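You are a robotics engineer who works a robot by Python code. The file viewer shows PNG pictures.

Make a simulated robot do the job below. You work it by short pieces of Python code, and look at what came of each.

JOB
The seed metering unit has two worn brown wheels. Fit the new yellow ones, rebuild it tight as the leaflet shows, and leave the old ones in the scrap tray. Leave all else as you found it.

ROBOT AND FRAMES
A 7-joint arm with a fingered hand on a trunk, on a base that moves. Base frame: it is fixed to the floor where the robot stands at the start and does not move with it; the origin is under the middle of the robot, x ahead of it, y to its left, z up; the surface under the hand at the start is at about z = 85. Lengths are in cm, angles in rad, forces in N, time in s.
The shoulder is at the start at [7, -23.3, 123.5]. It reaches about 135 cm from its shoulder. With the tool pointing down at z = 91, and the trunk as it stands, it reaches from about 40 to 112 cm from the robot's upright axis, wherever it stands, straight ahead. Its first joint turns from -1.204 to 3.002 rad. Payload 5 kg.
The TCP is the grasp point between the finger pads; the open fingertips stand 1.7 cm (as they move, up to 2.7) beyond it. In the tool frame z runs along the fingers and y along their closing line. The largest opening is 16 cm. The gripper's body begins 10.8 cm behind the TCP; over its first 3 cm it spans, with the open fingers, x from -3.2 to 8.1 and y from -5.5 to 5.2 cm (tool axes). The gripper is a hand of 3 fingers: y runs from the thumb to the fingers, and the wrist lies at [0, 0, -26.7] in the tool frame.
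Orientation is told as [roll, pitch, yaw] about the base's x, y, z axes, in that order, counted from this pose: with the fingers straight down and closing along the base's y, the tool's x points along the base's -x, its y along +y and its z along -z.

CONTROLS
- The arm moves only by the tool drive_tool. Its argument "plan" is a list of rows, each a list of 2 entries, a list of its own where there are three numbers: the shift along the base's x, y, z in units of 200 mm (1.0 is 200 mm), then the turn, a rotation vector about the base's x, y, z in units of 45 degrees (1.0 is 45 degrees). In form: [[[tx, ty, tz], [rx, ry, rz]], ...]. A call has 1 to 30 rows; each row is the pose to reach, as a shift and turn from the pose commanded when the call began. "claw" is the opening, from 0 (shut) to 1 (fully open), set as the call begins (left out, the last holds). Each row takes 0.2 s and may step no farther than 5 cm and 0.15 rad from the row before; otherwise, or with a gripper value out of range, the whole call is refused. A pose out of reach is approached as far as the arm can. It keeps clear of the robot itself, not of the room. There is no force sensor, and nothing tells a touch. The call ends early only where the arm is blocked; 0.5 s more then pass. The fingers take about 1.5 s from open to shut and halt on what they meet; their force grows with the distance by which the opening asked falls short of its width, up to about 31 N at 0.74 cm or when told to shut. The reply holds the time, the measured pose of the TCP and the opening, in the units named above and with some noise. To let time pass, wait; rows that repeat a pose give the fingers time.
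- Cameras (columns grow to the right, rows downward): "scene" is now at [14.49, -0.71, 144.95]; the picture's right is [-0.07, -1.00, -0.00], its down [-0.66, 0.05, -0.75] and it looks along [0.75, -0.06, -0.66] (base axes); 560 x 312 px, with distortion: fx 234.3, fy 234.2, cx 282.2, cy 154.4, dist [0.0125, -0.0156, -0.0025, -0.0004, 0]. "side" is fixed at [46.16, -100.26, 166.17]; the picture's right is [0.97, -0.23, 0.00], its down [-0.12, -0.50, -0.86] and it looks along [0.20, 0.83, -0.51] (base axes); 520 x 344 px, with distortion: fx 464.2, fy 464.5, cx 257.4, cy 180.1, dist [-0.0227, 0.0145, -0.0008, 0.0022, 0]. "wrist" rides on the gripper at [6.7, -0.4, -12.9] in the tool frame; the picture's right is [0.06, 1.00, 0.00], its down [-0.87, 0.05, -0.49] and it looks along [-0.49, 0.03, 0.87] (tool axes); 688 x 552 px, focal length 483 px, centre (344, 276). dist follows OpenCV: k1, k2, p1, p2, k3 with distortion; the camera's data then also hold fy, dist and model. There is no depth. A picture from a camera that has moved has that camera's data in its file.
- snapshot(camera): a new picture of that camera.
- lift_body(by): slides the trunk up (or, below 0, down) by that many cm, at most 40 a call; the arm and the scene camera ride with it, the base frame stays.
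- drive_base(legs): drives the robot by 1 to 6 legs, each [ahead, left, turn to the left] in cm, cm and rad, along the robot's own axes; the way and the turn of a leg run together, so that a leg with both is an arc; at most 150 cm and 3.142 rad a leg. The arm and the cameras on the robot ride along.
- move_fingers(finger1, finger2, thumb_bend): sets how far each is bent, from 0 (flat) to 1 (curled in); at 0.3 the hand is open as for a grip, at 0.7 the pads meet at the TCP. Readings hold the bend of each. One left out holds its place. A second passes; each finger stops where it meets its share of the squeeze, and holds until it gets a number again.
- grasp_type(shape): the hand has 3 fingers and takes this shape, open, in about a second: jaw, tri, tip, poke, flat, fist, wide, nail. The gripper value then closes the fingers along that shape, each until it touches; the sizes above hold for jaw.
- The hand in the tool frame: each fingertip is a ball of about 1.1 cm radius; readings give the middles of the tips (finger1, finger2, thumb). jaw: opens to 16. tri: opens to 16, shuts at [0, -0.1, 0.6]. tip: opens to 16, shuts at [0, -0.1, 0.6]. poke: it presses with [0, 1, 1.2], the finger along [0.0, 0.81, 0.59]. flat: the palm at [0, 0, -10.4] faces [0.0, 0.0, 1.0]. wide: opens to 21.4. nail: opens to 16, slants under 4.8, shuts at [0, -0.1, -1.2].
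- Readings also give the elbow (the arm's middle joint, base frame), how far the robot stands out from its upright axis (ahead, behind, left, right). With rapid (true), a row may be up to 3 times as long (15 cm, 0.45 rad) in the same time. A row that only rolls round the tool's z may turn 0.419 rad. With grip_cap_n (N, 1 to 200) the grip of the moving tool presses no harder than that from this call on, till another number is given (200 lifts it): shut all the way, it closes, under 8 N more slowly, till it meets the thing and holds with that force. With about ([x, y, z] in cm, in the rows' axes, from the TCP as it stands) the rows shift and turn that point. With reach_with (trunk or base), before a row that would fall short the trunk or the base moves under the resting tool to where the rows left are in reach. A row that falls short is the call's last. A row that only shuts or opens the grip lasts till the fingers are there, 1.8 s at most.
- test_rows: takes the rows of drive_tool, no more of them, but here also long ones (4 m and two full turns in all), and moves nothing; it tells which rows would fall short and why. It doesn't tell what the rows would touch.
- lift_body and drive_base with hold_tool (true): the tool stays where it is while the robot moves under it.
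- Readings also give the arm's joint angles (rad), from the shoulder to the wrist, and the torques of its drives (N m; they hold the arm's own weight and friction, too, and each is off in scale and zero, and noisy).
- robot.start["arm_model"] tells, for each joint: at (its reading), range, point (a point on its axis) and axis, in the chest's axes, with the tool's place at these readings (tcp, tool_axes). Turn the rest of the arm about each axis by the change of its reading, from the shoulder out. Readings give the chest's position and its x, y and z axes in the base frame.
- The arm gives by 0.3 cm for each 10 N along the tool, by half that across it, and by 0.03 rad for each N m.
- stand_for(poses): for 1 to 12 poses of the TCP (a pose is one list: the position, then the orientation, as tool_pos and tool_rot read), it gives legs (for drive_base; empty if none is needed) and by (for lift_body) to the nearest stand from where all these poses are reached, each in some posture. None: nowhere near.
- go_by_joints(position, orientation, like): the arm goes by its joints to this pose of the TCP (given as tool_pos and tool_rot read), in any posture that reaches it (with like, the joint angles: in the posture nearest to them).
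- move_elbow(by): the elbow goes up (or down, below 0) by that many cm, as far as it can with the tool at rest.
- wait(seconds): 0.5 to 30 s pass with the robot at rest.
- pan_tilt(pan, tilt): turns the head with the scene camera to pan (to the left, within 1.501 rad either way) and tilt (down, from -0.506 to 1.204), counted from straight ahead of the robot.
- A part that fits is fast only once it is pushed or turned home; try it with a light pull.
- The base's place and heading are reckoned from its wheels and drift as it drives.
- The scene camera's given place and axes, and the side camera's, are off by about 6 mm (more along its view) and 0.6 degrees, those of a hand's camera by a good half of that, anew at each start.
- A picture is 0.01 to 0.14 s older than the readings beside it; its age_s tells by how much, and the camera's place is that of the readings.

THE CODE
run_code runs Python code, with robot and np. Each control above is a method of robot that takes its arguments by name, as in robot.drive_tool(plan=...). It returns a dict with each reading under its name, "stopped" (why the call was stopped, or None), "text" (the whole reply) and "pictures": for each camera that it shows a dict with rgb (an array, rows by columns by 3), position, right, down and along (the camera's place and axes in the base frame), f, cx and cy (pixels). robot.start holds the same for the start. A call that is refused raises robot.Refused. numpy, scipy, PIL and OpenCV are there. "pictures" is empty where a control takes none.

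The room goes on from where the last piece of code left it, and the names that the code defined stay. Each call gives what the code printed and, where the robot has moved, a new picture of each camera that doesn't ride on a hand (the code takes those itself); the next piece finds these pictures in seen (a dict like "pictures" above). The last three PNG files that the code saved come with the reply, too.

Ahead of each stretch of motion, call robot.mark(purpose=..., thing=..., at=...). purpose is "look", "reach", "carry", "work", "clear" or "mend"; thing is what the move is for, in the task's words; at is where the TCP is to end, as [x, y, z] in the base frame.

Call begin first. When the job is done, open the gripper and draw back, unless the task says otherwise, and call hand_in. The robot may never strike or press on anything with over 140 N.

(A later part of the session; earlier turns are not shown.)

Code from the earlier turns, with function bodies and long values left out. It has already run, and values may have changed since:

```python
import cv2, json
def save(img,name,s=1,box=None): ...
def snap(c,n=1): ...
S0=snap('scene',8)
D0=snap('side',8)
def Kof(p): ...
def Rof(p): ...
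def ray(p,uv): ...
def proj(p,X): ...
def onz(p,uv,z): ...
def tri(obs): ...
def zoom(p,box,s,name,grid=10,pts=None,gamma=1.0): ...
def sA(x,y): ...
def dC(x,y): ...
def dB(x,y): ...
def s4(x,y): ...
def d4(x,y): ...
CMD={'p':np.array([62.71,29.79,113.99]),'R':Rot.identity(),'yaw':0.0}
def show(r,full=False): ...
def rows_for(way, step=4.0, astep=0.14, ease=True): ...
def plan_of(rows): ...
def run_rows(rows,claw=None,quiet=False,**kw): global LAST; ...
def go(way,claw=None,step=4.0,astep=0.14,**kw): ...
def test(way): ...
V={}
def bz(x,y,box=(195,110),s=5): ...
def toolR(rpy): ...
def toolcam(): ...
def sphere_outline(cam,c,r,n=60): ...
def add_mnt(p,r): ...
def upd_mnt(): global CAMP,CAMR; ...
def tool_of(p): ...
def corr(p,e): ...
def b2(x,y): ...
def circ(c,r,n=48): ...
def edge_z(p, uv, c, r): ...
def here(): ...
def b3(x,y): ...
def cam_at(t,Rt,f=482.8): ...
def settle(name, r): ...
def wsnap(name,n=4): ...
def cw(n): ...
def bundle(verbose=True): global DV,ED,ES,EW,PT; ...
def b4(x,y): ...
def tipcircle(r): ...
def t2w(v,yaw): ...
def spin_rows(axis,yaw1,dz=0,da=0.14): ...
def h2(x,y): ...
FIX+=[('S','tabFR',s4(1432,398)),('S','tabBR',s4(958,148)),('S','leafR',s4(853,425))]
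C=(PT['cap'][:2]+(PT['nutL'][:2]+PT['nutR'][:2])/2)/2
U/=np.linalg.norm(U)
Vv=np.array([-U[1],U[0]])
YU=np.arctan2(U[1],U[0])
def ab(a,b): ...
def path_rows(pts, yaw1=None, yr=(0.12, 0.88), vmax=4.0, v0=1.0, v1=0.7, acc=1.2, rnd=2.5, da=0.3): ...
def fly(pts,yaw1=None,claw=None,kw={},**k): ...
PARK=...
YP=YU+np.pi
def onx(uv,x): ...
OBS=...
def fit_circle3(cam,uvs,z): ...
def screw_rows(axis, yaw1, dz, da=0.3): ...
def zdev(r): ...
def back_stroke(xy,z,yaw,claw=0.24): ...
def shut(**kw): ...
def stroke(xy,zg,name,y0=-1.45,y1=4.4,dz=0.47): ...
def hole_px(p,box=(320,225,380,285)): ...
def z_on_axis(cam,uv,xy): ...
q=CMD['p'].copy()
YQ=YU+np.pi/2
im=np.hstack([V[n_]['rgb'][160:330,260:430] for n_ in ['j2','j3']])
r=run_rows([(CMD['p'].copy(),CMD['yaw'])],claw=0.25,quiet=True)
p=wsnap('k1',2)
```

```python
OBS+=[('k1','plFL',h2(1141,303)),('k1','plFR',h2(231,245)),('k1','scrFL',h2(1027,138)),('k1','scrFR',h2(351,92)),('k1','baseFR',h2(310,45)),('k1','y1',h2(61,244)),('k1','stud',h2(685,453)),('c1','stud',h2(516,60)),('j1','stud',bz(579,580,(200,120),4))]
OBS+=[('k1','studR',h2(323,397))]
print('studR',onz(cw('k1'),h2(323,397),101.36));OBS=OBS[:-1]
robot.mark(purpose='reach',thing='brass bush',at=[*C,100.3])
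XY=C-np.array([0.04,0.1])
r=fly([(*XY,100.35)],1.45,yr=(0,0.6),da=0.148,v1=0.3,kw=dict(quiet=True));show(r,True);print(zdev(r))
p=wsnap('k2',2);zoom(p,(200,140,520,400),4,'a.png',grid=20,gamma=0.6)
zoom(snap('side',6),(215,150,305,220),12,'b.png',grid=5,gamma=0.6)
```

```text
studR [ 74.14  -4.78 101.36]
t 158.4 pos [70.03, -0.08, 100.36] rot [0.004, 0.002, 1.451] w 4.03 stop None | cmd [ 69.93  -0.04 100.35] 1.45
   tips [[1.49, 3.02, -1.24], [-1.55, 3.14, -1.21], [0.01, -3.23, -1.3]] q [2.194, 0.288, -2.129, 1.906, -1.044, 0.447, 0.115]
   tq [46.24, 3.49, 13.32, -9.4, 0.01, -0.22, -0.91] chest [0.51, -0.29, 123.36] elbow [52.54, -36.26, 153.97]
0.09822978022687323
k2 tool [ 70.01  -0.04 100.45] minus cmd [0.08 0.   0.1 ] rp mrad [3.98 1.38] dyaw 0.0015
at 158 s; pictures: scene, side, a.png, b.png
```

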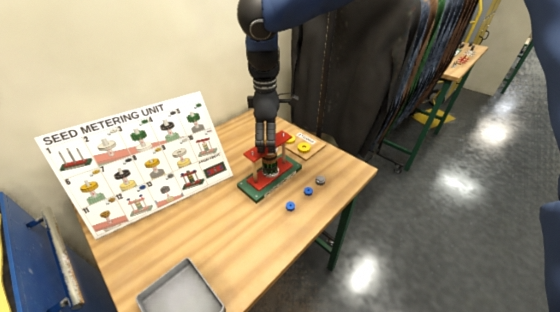

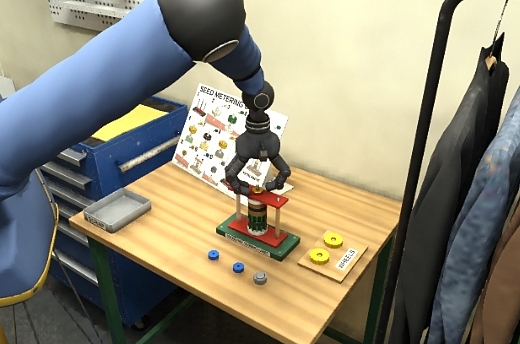

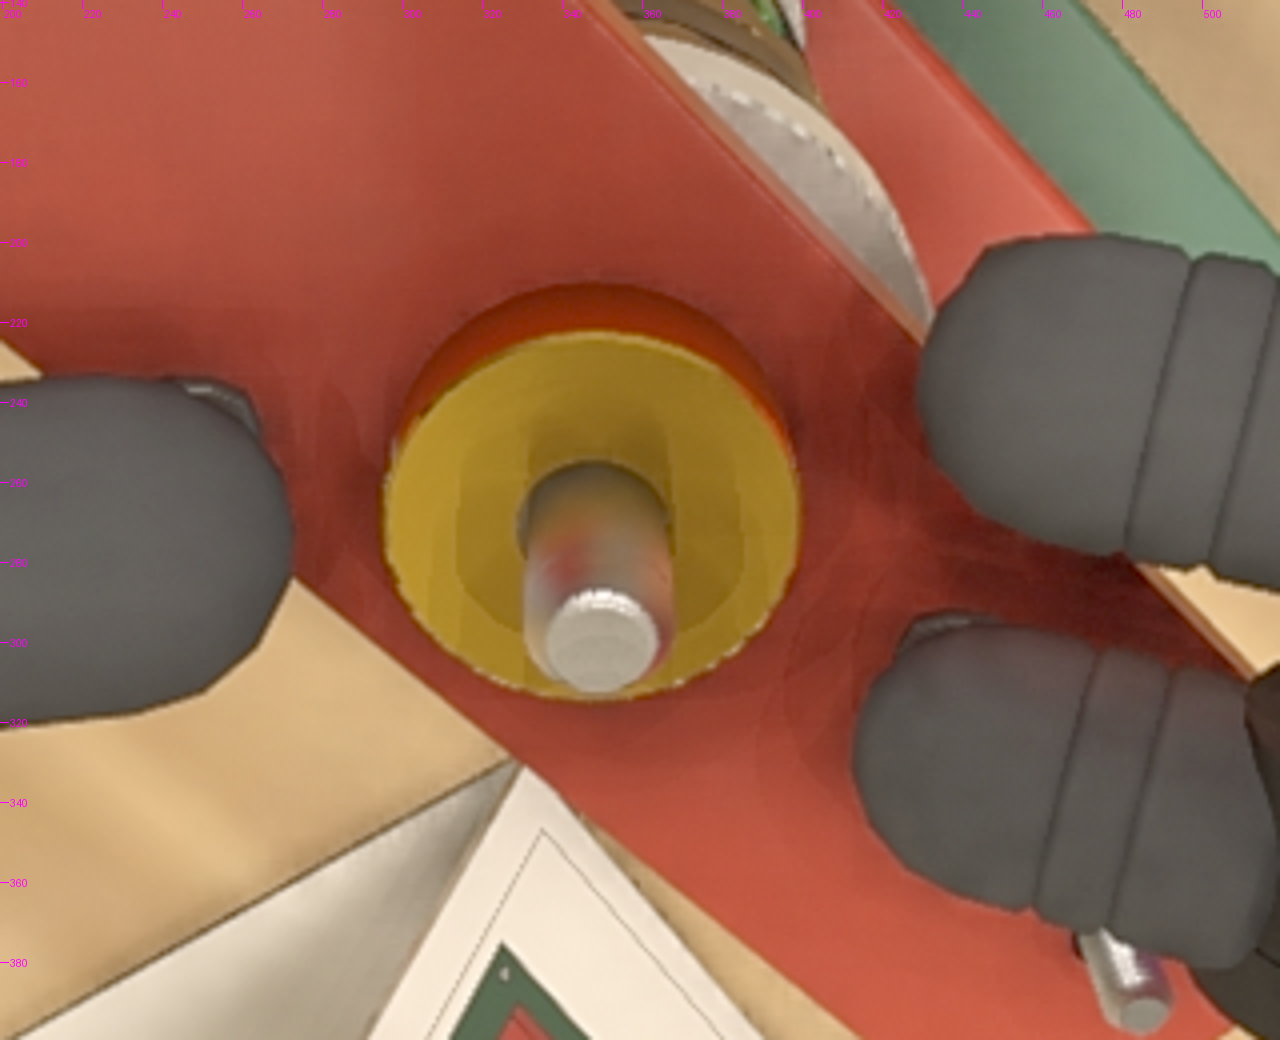

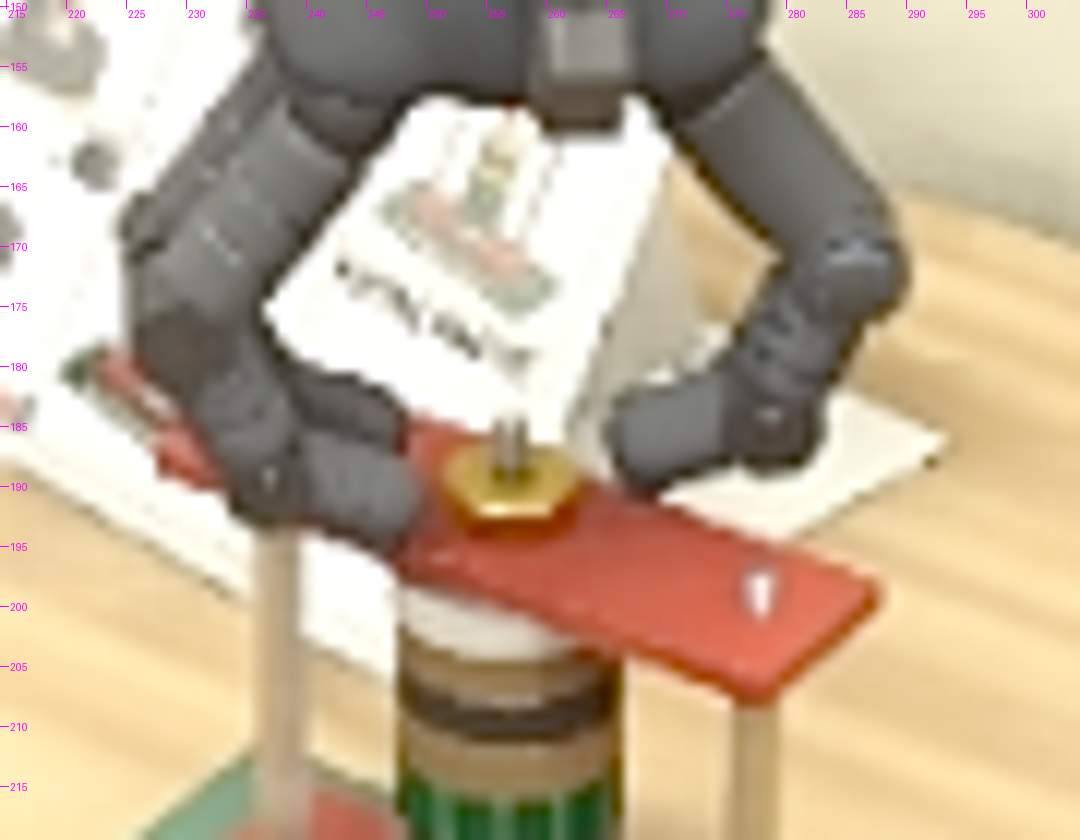

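```python
r=run_rows([(CMD['p']+[-0.03,0.03,-0.3],CMD['yaw'])],quiet=True);show(r,True);print(zdev(r))
```

```text
t 158.9 pos [69.93, -0.05, 100.18] rot [0.001, 0.002, 1.45] w 4.03 stop None | cmd [ 69.9   -0.01 100.05] 1.45
   tips [[1.49, 3.02, -1.24], [-1.55, 3.14, -1.21], [0.01, -3.23, -1.3]] q [2.19, 0.288, -2.129, 1.906, -1.042, 0.442, 0.117]
   tq [49.82, 2.55, 14.61, -9.63, -0.11, -0.07, -1.09] chest [0.48, -0.29, 123.36] elbow [52.77, -36.13, 153.61]
0.1501069420759933
at 159 s; pictures: scene, side
```

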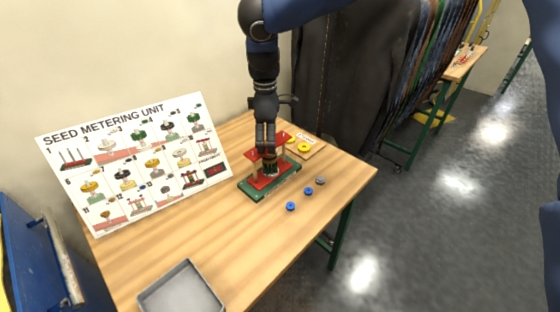

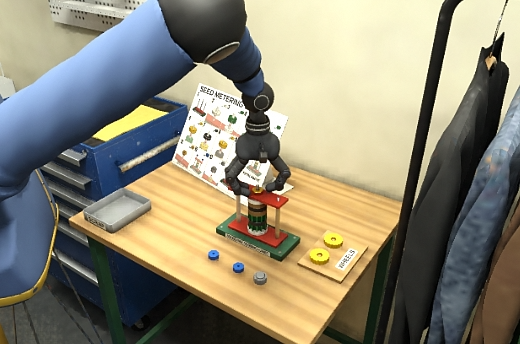

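```python
def shift(n1,n2,box):
    a=cv2.cvtColor(V[n1]['rgb'],cv2.COLOR_RGB2GRAY).astype(np.float32);b=cv2.cvtColor(V[n2]['rgb'],cv2.COLOR_RGB2GRAY).astype(np.float32)
    x0,y0,x1,y1=box;T=a[y0:y1,x0:x1];m=25
    res=cv2.matchTemplate(b[max(0,y0-m):y1+m,max(0,x0-m):x1+m],T,cv2.TM_CCOEFF_NORMED);_,mx,_,(j,i)=cv2.minMaxLoc(res)
    def sub(v): return 0.5*(v[0]-v[2])/(v[0]-2*v[1]+v[2]) if len(v)==3 else 0
    return np.array([j+sub(res[i,max(j-1,0):j+2])-min(m,x0),i+sub(res[max(i-1,0):i+2,j])-min(m,y0)]),round(mx,2)
p=wsnap('k3',2);print(shift('k2','k3',(300,205,400,315)))
r=run_rows([(CMD['p']+[0,0,-0.2],CMD['yaw'])],quiet=True);show(r,True);print(zdev(r))
p=wsnap('k4',2);print(shift('k3','k4',(300,205,400,315)))
```

```text
k3 tool [ 69.99  -0.01 100.2 ] minus cmd [0.09 0.   0.15] rp mrad [1.46 1.04] dyaw 0.0003
(array([-0.78,  4.83], dtype=float32), 0.96)
t 159.4 pos [69.97, -0.11, 100.1] rot [0.001, 0.0, 1.45] w 4.03 stop None | cmd [69.9  -0.01 99.85] 1.45
   tips [[1.49, 3.02, -1.24], [-1.55, 3.14, -1.21], [0.01, -3.23, -1.3]] q [2.189, 0.288, -2.129, 1.908, -1.04, 0.438, 0.119]
   tq [47.51, 2.13, 13.45, -7.44, -0.14, -0.28, -1.01] chest [0.66, -0.13, 123.28] elbow [52.77, -36.13, 153.61]
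0.29291989526839757
k4 tool [ 69.95  -0.03 100.14] minus cmd [ 0.05 -0.02  0.29] rp mrad [ 2.1  -0.34] dyaw 0.0004
(array([-2.65,  1.59], dtype=float32), 0.98)
at 159 s; pictures: scene, side
```

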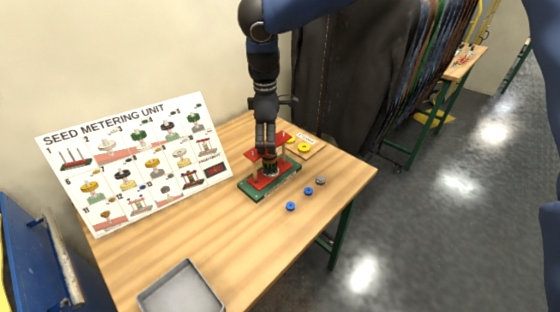

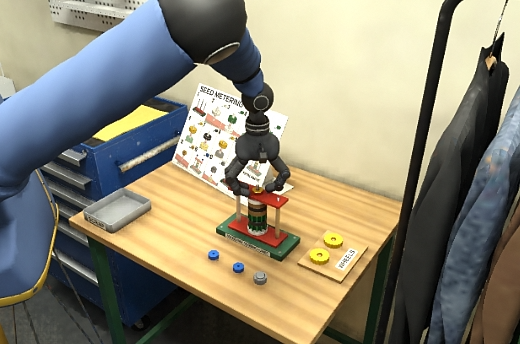

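```python
r=run_rows([(CMD['p']+[0,0,0.08],CMD['yaw'])],claw=0.0,quiet=True,grip_cap_n=8);show(r,True);print(tipcircle(r),zdev(r))
r=robot.wait(seconds=0.5) if tipcircle(r)[1]>2.6 else r
LAST=r;show(r)
p=wsnap('k5',2)
robot.mark(purpose='carry',thing='brass bush',at=[*PARK['bush'],87])
if tipcircle(r)[1]<2.6:
    r=run_rows([(CMD['p']+[0,0,z],CMD['yaw']) for z in(0.4,0.9)],quiet=True);show(r,True);print(tipcircle(r),zdev(r))
p=wsnap('k6',2)
im=np.hstack([V[n_]['rgb'][180:350,260:430] for n_ in ['k5','k6']])
zoom(im,(0,0,340,170),4.4,'a.png',grid=20,gamma=0.6)
zoom(snap('side',6),(225,160,295,220),14,'b.png',grid=5,gamma=0.6)
```

```text
t 160.1 pos [70.01, -0.11, 100.1] rot [0.001, 0.0, 1.45] w 3.03 stop None | cmd [69.9  -0.01 99.93] 1.45
   tips [[1.47, 2.47, -1.22], [-1.46, 2.37, -1.21], [0.0, -2.57, -1.3]] q [2.189, 0.288, -2.129, 1.908, -1.04, 0.438, 0.119]
   tq [46.28, 3.88, 12.37, -8.71, 0.05, 0.05, -0.93] chest [0.68, -0.12, 123.28] elbow [52.77, -36.13, 153.61]
(array([0.08, 0.14]), np.float64(2.711487400792664)) 0.21176428805215153
t 160.7 pos [69.95, -0.1, 100.11] rot [0.001, 0.002, 1.45] w 2.09 stop None | cmd [69.9  -0.01 99.93] 1.45
   tips [[1.5, 1.81, -1.17], [-1.51, 1.92, -1.23], [0.01, -2.74, -1.26]] q [2.189, 0.288, -2.129, 1.908, -1.04, 0.438, 0.119]
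k5 tool [ 69.93  -0.01 100.15] minus cmd [ 0.03 -0.    0.22] rp mrad [1.9  0.91] dyaw 0.0005
t 161.6 pos [70.07, -0.04, 100.95] rot [0.001, 0.0, 1.45] w 1.91 stop None | cmd [ 69.9   -0.01 100.83] 1.45
   tips [[1.5, 1.81, -1.17], [-1.51, 1.92, -1.23], [0.06, -2.44, -1.29]] q [2.199, 0.29, -2.122, 1.906, -1.049, 0.452, 0.117]
   tq [47.15, 1.23, 13.7, -8.63, 0.07, -0.03, -0.86] chest [0.68, -0.13, 123.28] elbow [52.66, -36.11, 153.75]
(array([-0.07, -0.03]), np.float64(2.4181073232018275)) 0.24731115511887936
k6 tool [ 70.03   0.02 101.08] minus cmd [0.13 0.03 0.25] rp mrad [ 2.42 -0.23] dyaw 0.0011
at 162 s; pictures: scene, side, a.png, b.png
```

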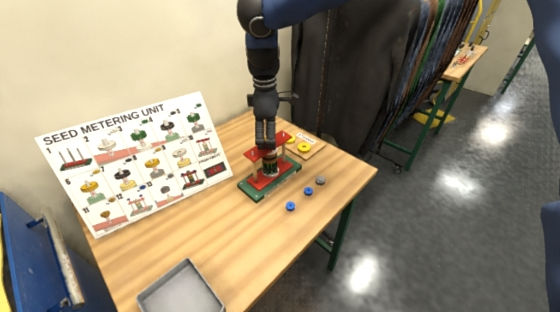

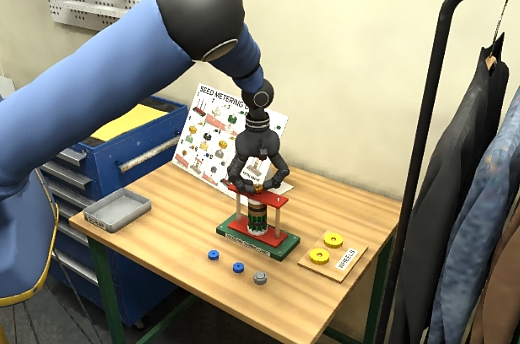

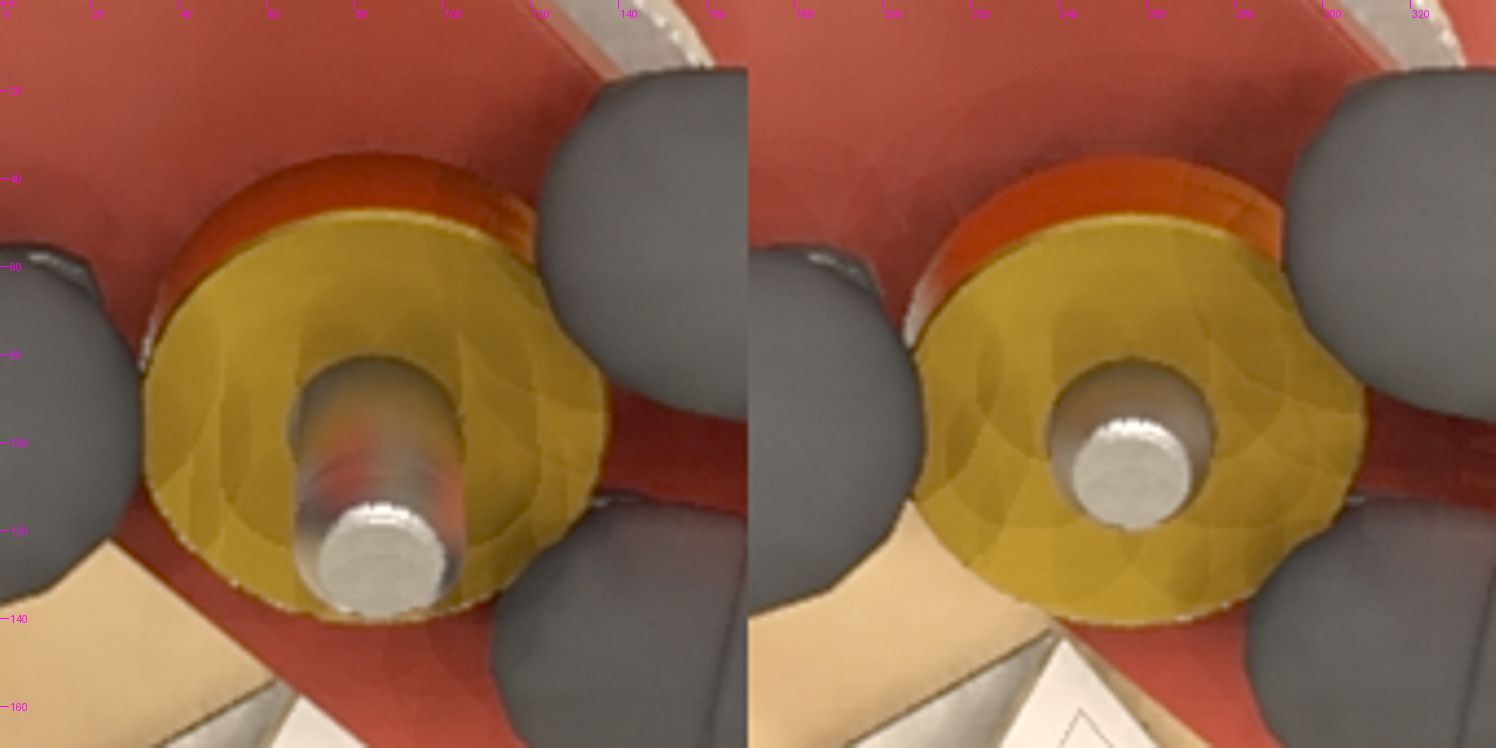

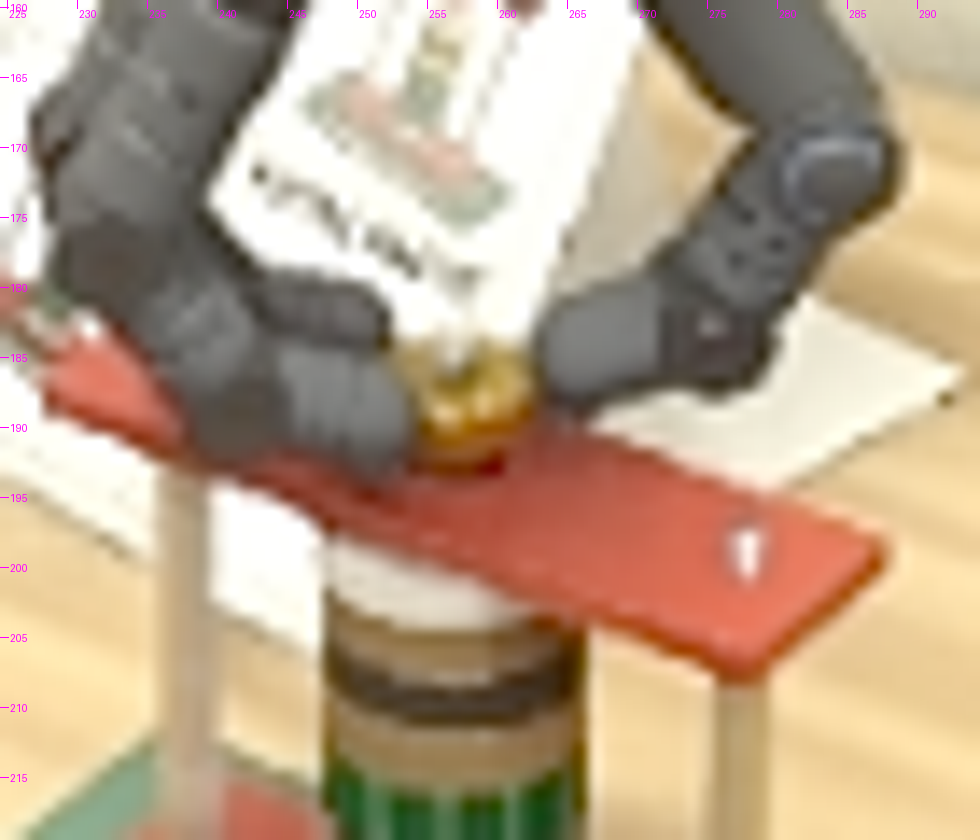

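```python
q=CMD['p'].copy()
r=run_rows([(q+[0,0,z],CMD['yaw']) for z in(0.8,1.6,2.6,3.8,5)],quiet=True);show(r,True);print(tipcircle(r),zdev(r))
p=wsnap('k7',3);save(p['rgb'],'w.png',2)
D3=snap('side',8);S3=snap('scene',8)
d=corr(D3,ED)
zoom(D3,(225,150,295,210),14,'b.png',grid=5,gamma=0.7,pts=proj(d,[[C[0]-0.2,C[1]-0.95,z] for z in(104,105,106,107)]))
zoom(S3,(245,110,295,155),20,'a.png',grid=5,gamma=0.7,pts=proj(corr(S3,ES),[[C[0]-1,C[1],z] for z in(104,105,106,107)]))
```

```text
t 163.2 pos [70.01, 0.04, 105.83] rot [0.001, 0.0, 1.45] w 1.78 stop None | cmd [ 69.9   -0.01 105.83] 1.45
   tips [[1.5, 1.81, -1.17], [-1.57, 1.89, -1.14], [0.0, -2.45, -1.25]] q [2.255, 0.295, -2.101, 1.887, -1.08, 0.524, 0.096]
   tq [46.49, 2.49, 14.03, -11.95, -0.37, -0.2, -1.0] chest [0.66, -0.12, 123.32] elbow [50.74, -36.37, 156.76]
(array([-0.08, -0.03]), np.float64(2.4250768922931254)) 0.0693940337789769
k7 tool [ 70.02   0.11 105.9 ] minus cmd [0.12 0.12 0.07] rp mrad [2.34 0.2 ] dyaw 0.0012
at 163 s; pictures: scene, side, w.png, b.png, a.png
```

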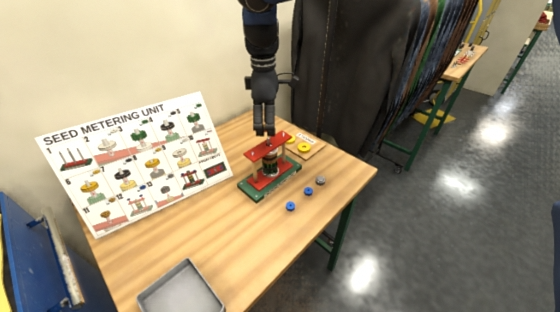

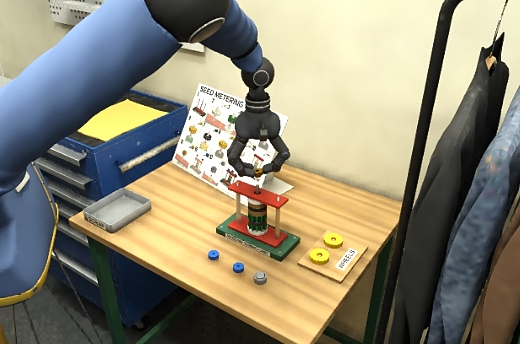

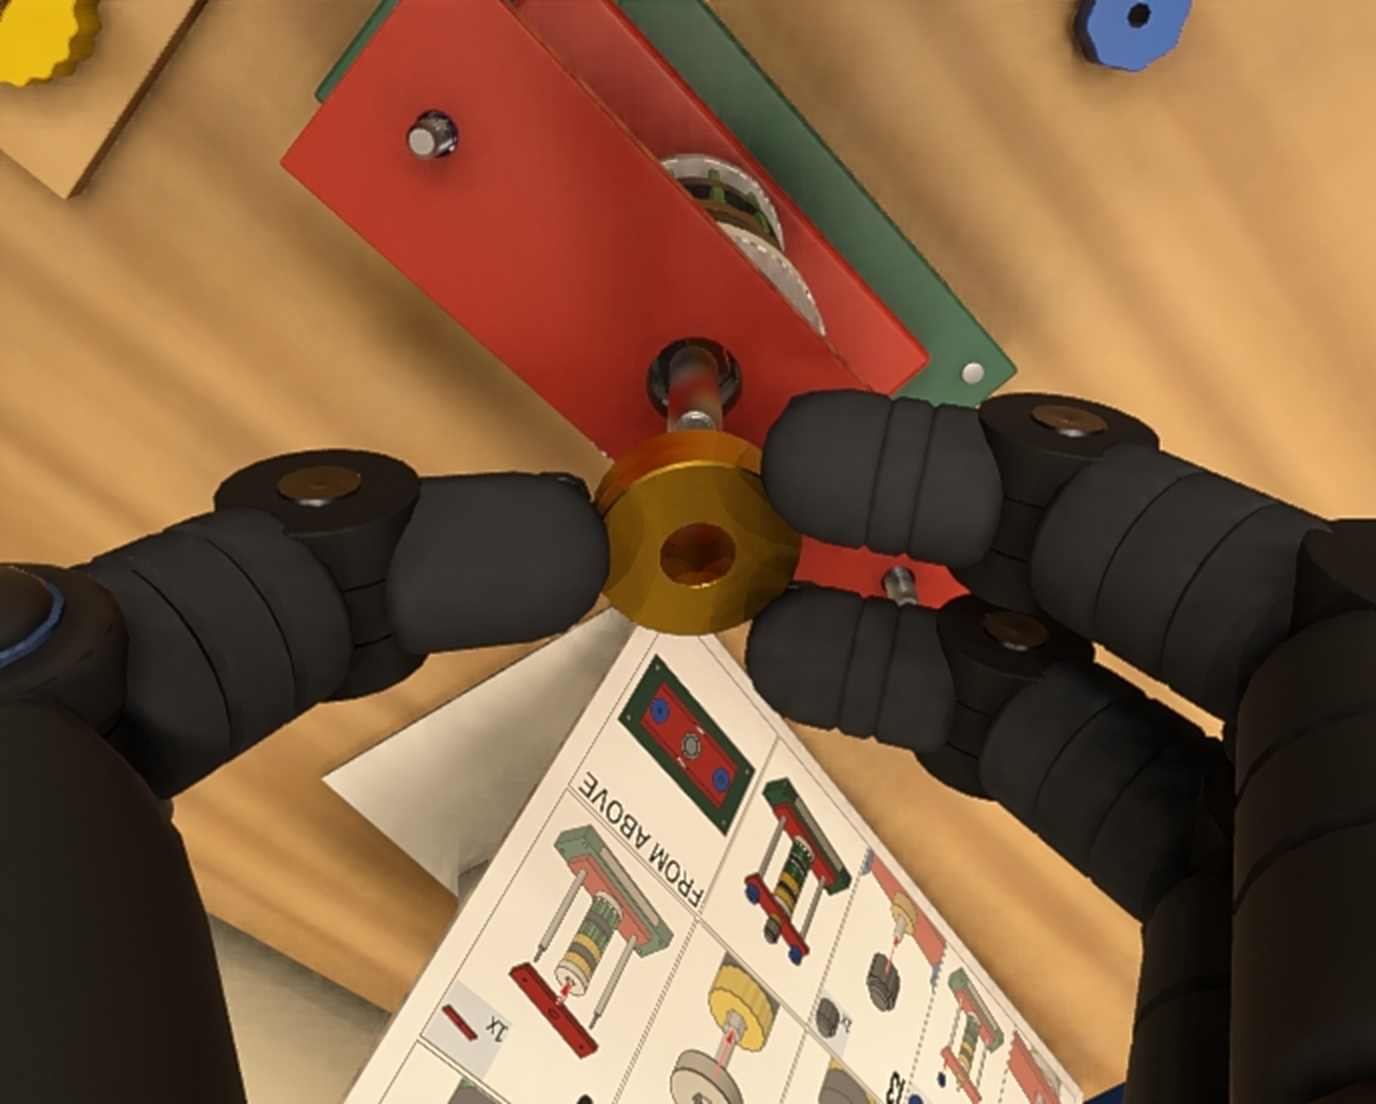

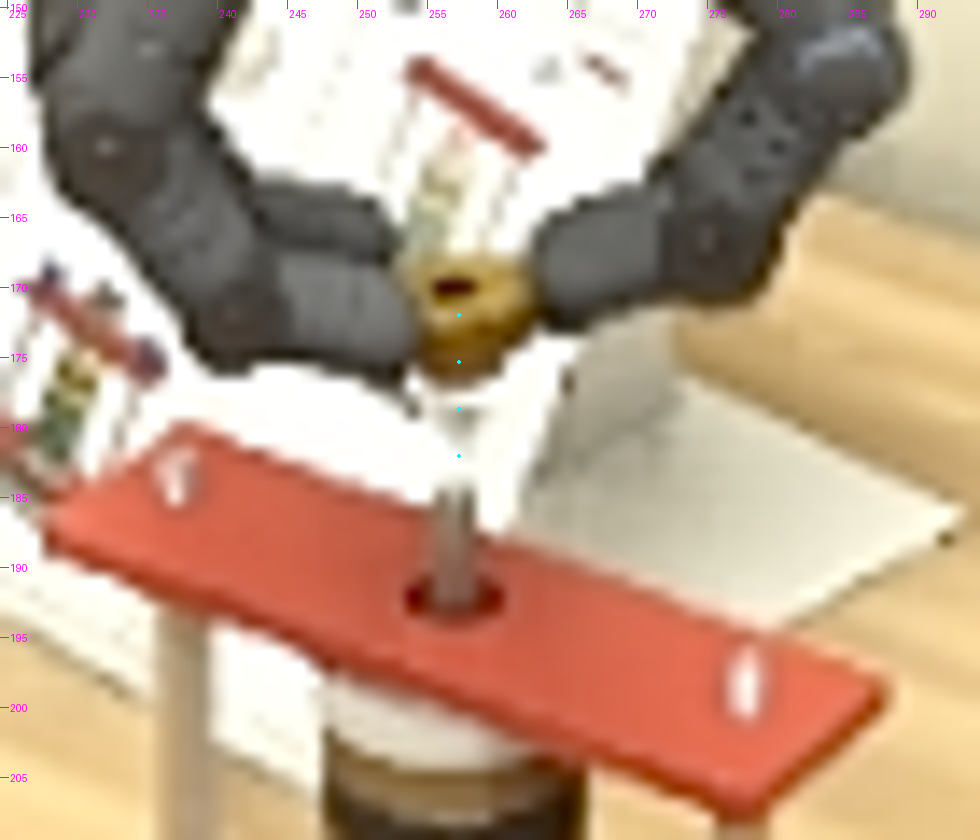

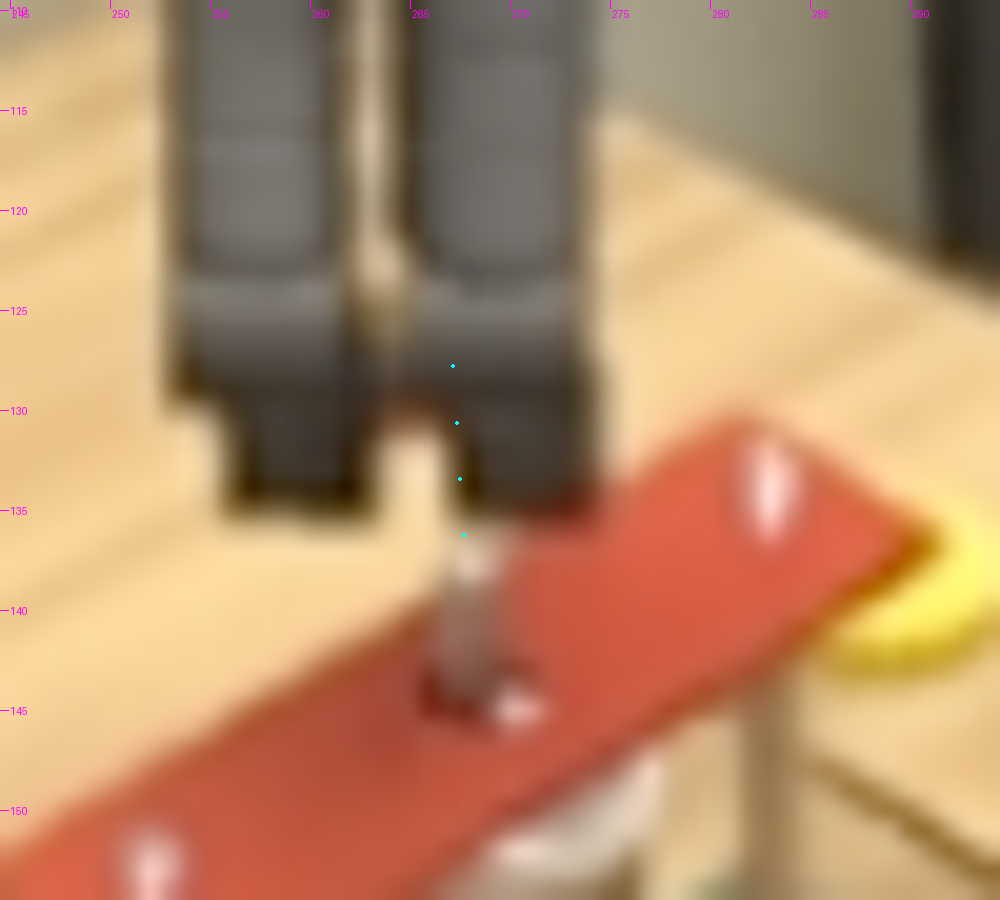

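```python
OBS+=[('k7','plBR',h2(280,162)),('k7','studR',h2(423,142)),('k1','studR',h2(323,397)),('k7','scrFL',h2(972,373))]
t=PARK['bush']
r=fly([(*t,105.5),(*t,85.4)],YP,yr=(0.05,0.7),v1=0.3,rnd=6,da=0.148,kw=dict(quiet=True));show(r,True);print(zdev(r))
p=wsnap('l1',2)
im=np.hstack([V[n_]['rgb'][180:350,260:430] for n_ in ['k7','l1']])
zoom(im,(0,0,340,170),4.4,'a.png',grid=20,gamma=0.6)
```

```text
t 165.9 pos [50.63, 0.94, 85.7] rot [0.008, 0.0, 2.3] w 1.87 stop None | cmd [50.54  0.87 85.4 ] 2.297
   tips [[1.47, 1.73, -1.17], [-1.48, 1.78, -1.28], [0.0, -2.45, -1.25]] q [2.059, 0.211, -2.162, 2.292, -0.915, 0.077, -0.339]
   tq [40.45, 3.94, 9.68, -2.11, 0.39, -0.26, -0.95] chest [0.42, -0.34, 123.39] elbow [56.95, -32.09, 147.79]
0.3897227460866475
l1 tool [50.56  1.   85.79] minus cmd [0.03 0.14 0.39] rp mrad [ 7.67 -0.48] dyaw 0.0033
at 166 s; pictures: scene, side, a.png
```

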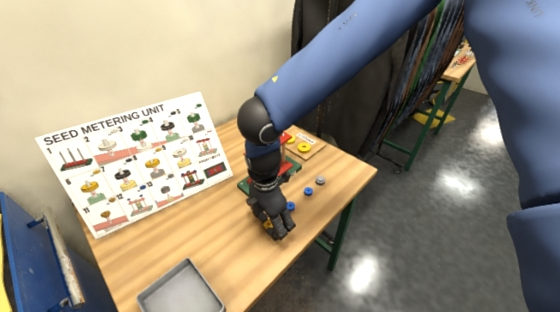

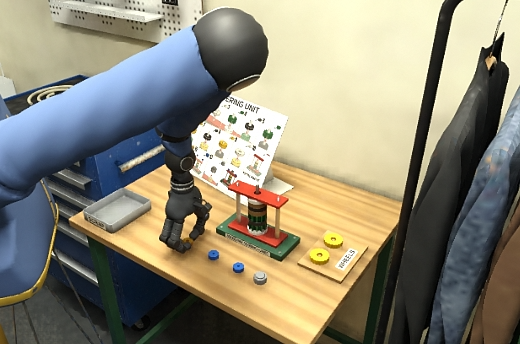

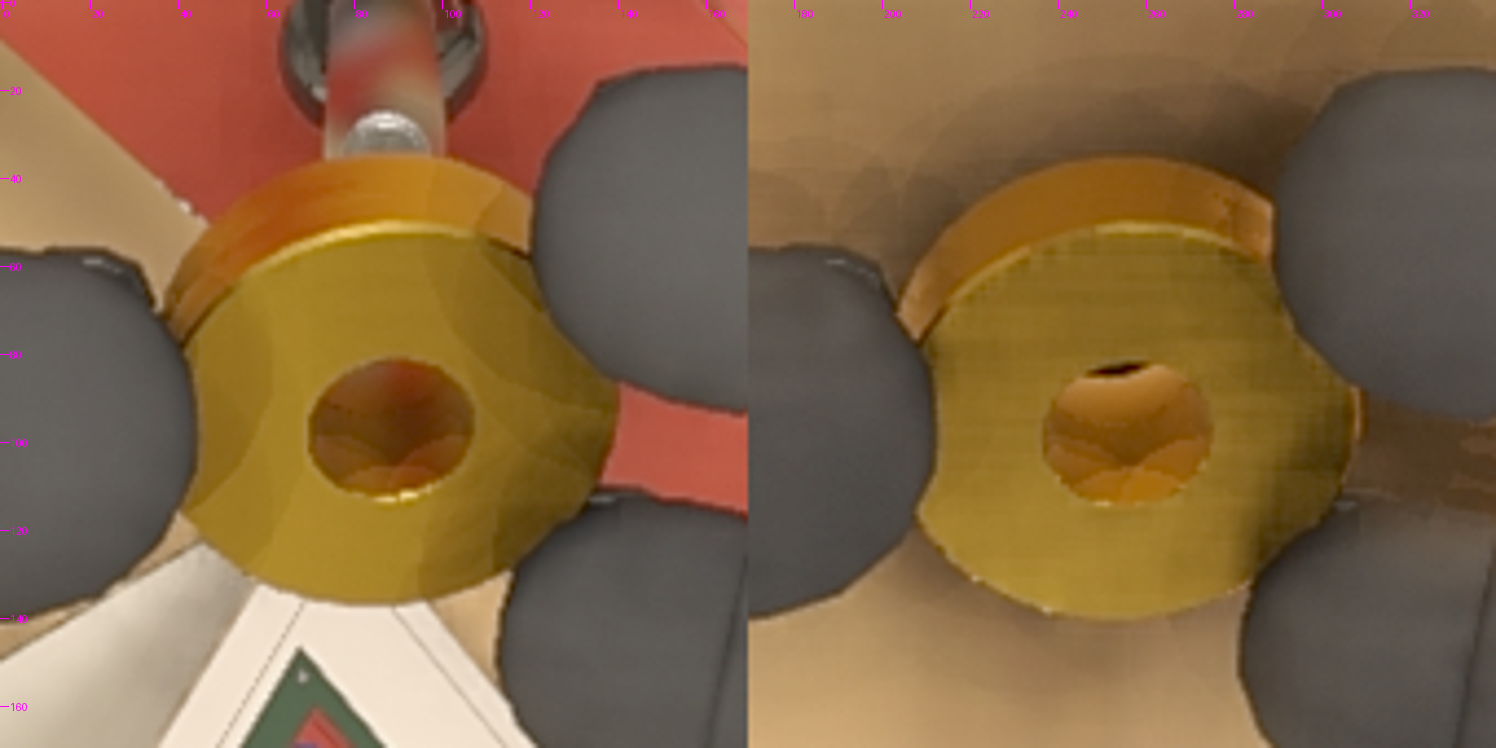

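```python
robot.mark(purpose='clear',thing='brass bush',at=[*t,92])
r=run_rows([(CMD['p']+[0,0,0.25],CMD['yaw'])]*3,claw=0.26,quiet=True,grip_cap_n=200);print(zdev(r),r['width'])
p=wsnap('l2',2);zoom(p,(200,140,520,400),3,'a.png',grid=20,gamma=0.6)
q=CMD['p'].copy()
robot.mark(purpose='reach',thing='red top plate',at=[*C,100.6])
r=fly([(q[0],q[1],106.5),(*C,106.5)],YP,rnd=7,kw=dict(quiet=True))
r=robot.grasp_type(shape='jaw');LAST=r;show(r)
p=wsnap('m1',4);save(p['rgb'],'w.png',2)
```

```text
0.13899669135582826 4.45
l2 tool [50.61  1.02 85.79] minus cmd [0.07 0.15 0.14] rp mrad [ 5.6  -1.41] dyaw 0.0024
t 170.6 pos [69.83, 0.14, 106.68] rot [0.001, -0.002, 2.298] w 15.28 stop None | cmd [ 69.97   0.06 106.5 ] 2.297
   tips [[1.52, 8.79, 0.8], [-1.48, 8.7, 0.63], [0.04, -8.89, 0.51]] q [2.304, 0.276, -2.152, 1.894, -1.018, 0.555, -0.731]
m1 tool [ 69.82   0.22 106.78] minus cmd [-0.15  0.16  0.28] rp mrad [ 1.65 -2.4 ] dyaw 0.002
at 171 s; pictures: scene, side, a.png, w.png
```

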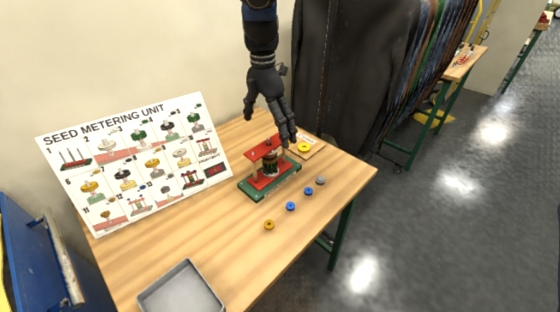

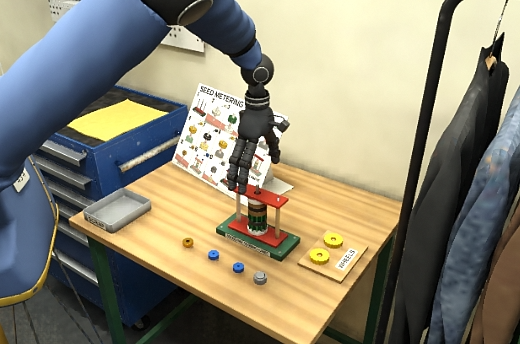

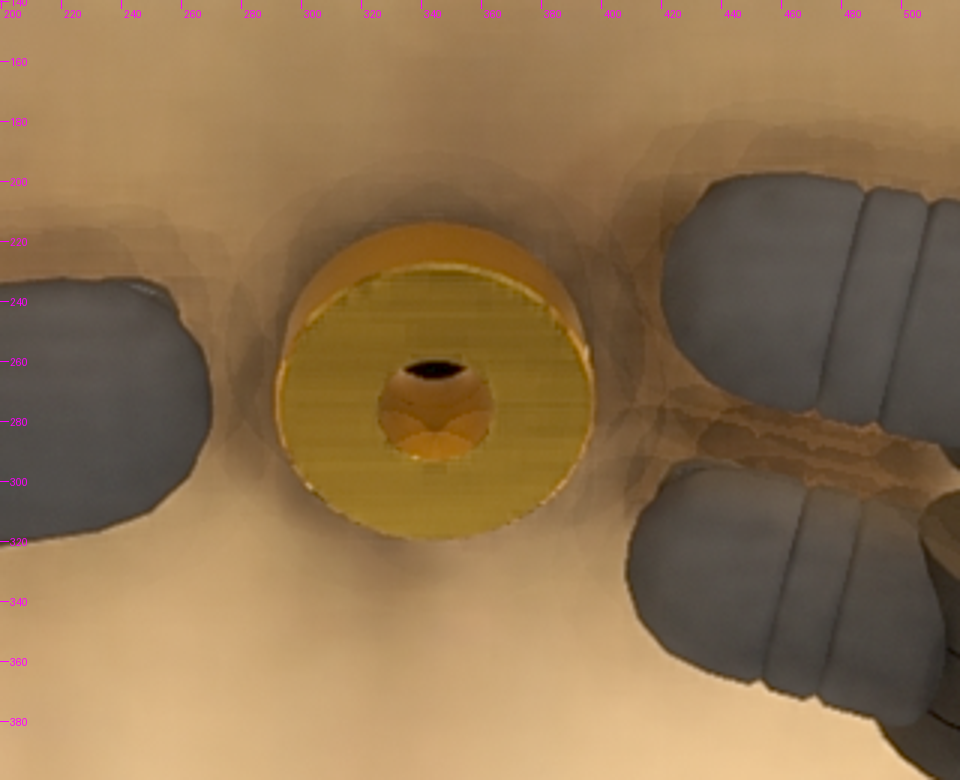

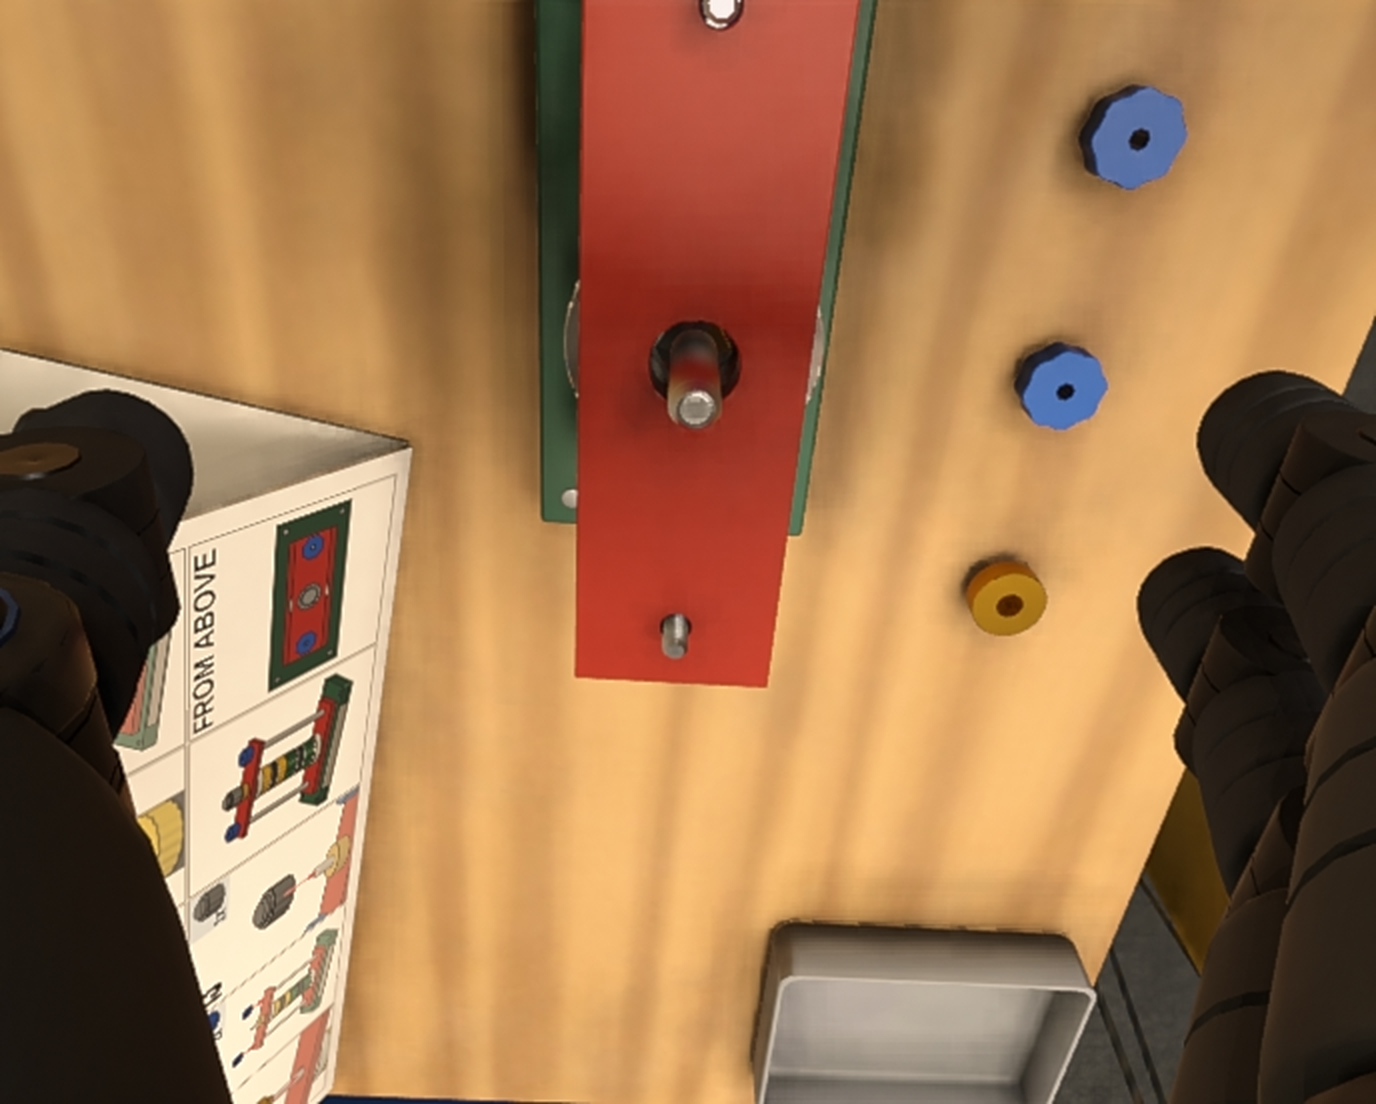

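```python
def z3(x,y,b=(200,120),s=4): return bz(x,y,b,s)
OBS+=[('m1','plBL',h2(575,677)),('m1','plFL',h2(768,687)),('m1','stud',h2(695,408)),('m1','studL',h2(675,651)),('m1','studR',h2(721,5)),('m1','leafR',h2(413,447)),
('a1','studL',bz(446,293)),('a2','studL',b2(212,45)),('a5','studL',h2(1103,311)),('a7','studL',h2(306,229)),
('m1','pnR',h2(1139,139)),('f2','pnR',hole_px(V['f2'])),('k7','pnR',h2(1139,14)),('m1','pnL',h2(1066,392)),('i2','pnL',hole_px(V['i2'])),('m1','pbush',h2(1010,605)),('l2','pbush',bz(436,411,(200,140),3)),
('g1','plFL',z3(256,327)),('g1','plBL',z3(821,162)),('k2','stud',bz(602,642,(200,140),4)),('k2','studL',bz(1140,1012,(200,140),4))]
OBS=[o for o in OBS if o[1]!='tabBR'];FIX=[o for o in FIX if o[1]!='tabBR']
bundle()
print('plate bottom',z_on_axis(cw('g1'),z3(266,298),PT['plFL']))
for r_ in(2.6,2.7,2.8): print(r_,'white top',edge_z(cw('j1'),z3(575,70),C,r_),'bottom',edge_z(cw('j1'),z3(580,42),C,r_))
uu=[z3(575,70),z3(410,115),z3(762,140),z3(480,84),z3(680,88)]
for z in(98,98.5,99): print(z,fit_circle3(cw('j1'),uu,z))
m=cw('m1');d=corr(D0,ED);s=corr(S0,ES)
print('tray rim',tri([(m,h2(778,978)),(d,d4(363,480)),(s,s4(672,752))]),tri([(m,h2(1097,992)),(d,d4(205,585))]))
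for z in (88.5,89):
  for uv in[(97,520),(205,585),(363,480),(252,433)]: X=onz(d,d4(*uv),z);print(X,[(X[:2]-C)@U,(X[:2]-C)@Vv])
```

```text
EW [-0.14 -0.    0.19] [ 1.31 -3.67  2.67] sd [0.03 0.05 0.1 ] [1.27 1.23 1.72] 
ES [-0.24 -0.01 -0.78] [ 1.63  7.22 -1.81] ED [-0.03 -0.07 -0.35] [2.76 2.76 4.75]
baseBR [80.89 -4.8  86.93] [0.13 0.11 0.31]
baseFR [ 73.61 -11.36  86.83] [0.04 0.03 0.13]
board2 [ 85.7  -22.66  85.98] [0.09 0.11 0.17]
cap [ 70.     0.05 103.36] [0.03 0.04 0.13]
leafR [71.62 13.27 85.53] [0.04 0.04 0.14]
nutL [ 65.68   4.88 101.78] [0.02 0.02 0.11]
nutR [ 74.3   -4.8  101.77] [0.03 0.03 0.11]
pbush [50.48  1.19 86.5 ] [0.14 0.09 0.27]
plBL [ 66.32   7.7  100.18] [0.03 0.03 0.11]
plBR [ 77.18  -4.48 100.16] [0.04 0.03 0.12]
plFL [ 62.81   4.54 100.19] [0.03 0.03 0.11]
plFR [ 73.64  -7.56 100.21] [0.03 0.04 0.11]
pnL [56.61 -5.53 86.6 ] [0.1  0.05 0.23]
pnR [58.3  -8.39 88.99] [0.12 0.1  0.28]
scrBL [66.31  9.86 87.16] [0.05 0.05 0.2 ]
scrBR [79.27 -4.7  87.25] [0.05 0.05 0.16]
scrFL [60.65  4.75 87.06] [0.03 0.04 0.13]
scrFR [73.65 -9.78 87.27] [0.06 0.05 0.18]
stud [ 69.96   0.05 102.72] [0.02 0.02 0.11]
studL [ 65.67   4.89 101.25] [0.02 0.02 0.11]
studR [ 74.26  -4.79 101.25] [0.03 0.03 0.12]
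tabFR [ 71.3  -38.54  85.04] [0.09 0.25 0.23]
y1 [ 83.32 -13.46  87.36] [0.09 0.07 0.17]
bad [('a5', 'y1', [-0.2, 1.4]), ('m1', 'pnR', [-1.0, 91.5]), ('k7', 'pnR', [-2.1, -57.1])]
plate bottom 99.48935607366019
2.6 white top 98.40419032278032 bottom 97.35834991035694
2.7 white top 98.8289679212505 bottom 97.80998982969884
2.8 white top 99.25373968837287 bottom 98.26162890337187
98 (array([70.11,  0.1 ]), np.float64(2.6418624732315243))
98.5 (array([69.97, -0.03]), np.float64(2.563771615101091))
99 (array([69.83, -0.17]), np.float64(2.4856807569717057))
tray rim (array([41.78, 21.54, 88.33]), [0.26, 0.19, 0.21]) (array([30.09, 11.03, 88.22]), [0.28, 0.28])
[22.25 20.19 88.5 ] [np.float64(-46.728368537284375), np.float64(-22.334346345082324)]
[30.3  10.18 88.5 ] [np.float64(-33.89927770495176), np.float64(-22.958616396150408)]
[41.61 21.19 88.5 ] [np.float64(-34.6332068705913), np.float64(-7.187166027384451)]
[33.28 30.01 88.5 ] [np.float64(-46.75704026474693), np.float64(-7.563618686810774)]
[22.4  19.41 89.  ] [np.float64(-46.04759112144278), np.float64(-22.73414040392913)]
[30.4   9.47 89.  ] [np.float64(-33.300830306996545), np.float64(-23.35440423467015)]
[41.64 20.41 89.  ] [np.float64(-34.03004952068983), np.float64(-7.684166321870494)]
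[33.36 29.18 89.  ] [np.float64(-46.076078849597366), np.float64(-8.058203116089441)]
at 171 s; pictures: none, as the robot has not moved
```

```python
OBS=[o if o[:2]!=('k7','pnR') else ('k7','pnL',o[2]) for o in OBS];bundle(False);print(PT['pnR'],PT['pnL'],PT['pbush'],PT['stud'])
C=PT['stud'][:2].copy()
r=run_rows([(np.array([C[0]+0.05,C[1]-0.08,z]),YP) for z in(106,105,103.8,102.6,101.5,100.7,100.28)],claw=0.42,quiet=True);show(r,True)
p=wsnap('m2',2);save(p['rgb'],'w.png',2)
```

```text
[ 62.09 -11.96  86.67] [56.68 -5.61 86.77] [50.58  1.11 86.68] [ 69.95   0.05 102.73]
t 172.5 pos [70.03, -0.05, 100.38] rot [0.001, -0.002, 2.298] w 7.15 stop None | cmd [ 70.    -0.03 100.28] 2.297
   tips [[1.46, 4.29, 0.67], [-1.47, 4.31, 0.64], [-0.08, -4.97, 0.49]] q [2.227, 0.269, -2.178, 1.911, -0.983, 0.461, -0.714]
   tq [48.4, 3.28, 13.6, -8.11, -0.06, -0.14, -0.77] chest [0.56, -0.26, 123.4] elbow [51.94, -35.34, 155.22]
m2 tool [ 70.03   0.02 100.42] minus cmd [0.03 0.05 0.14] rp mrad [ 1.36 -1.83] dyaw 0.0017
at 172 s; pictures: scene, side, w.png
```

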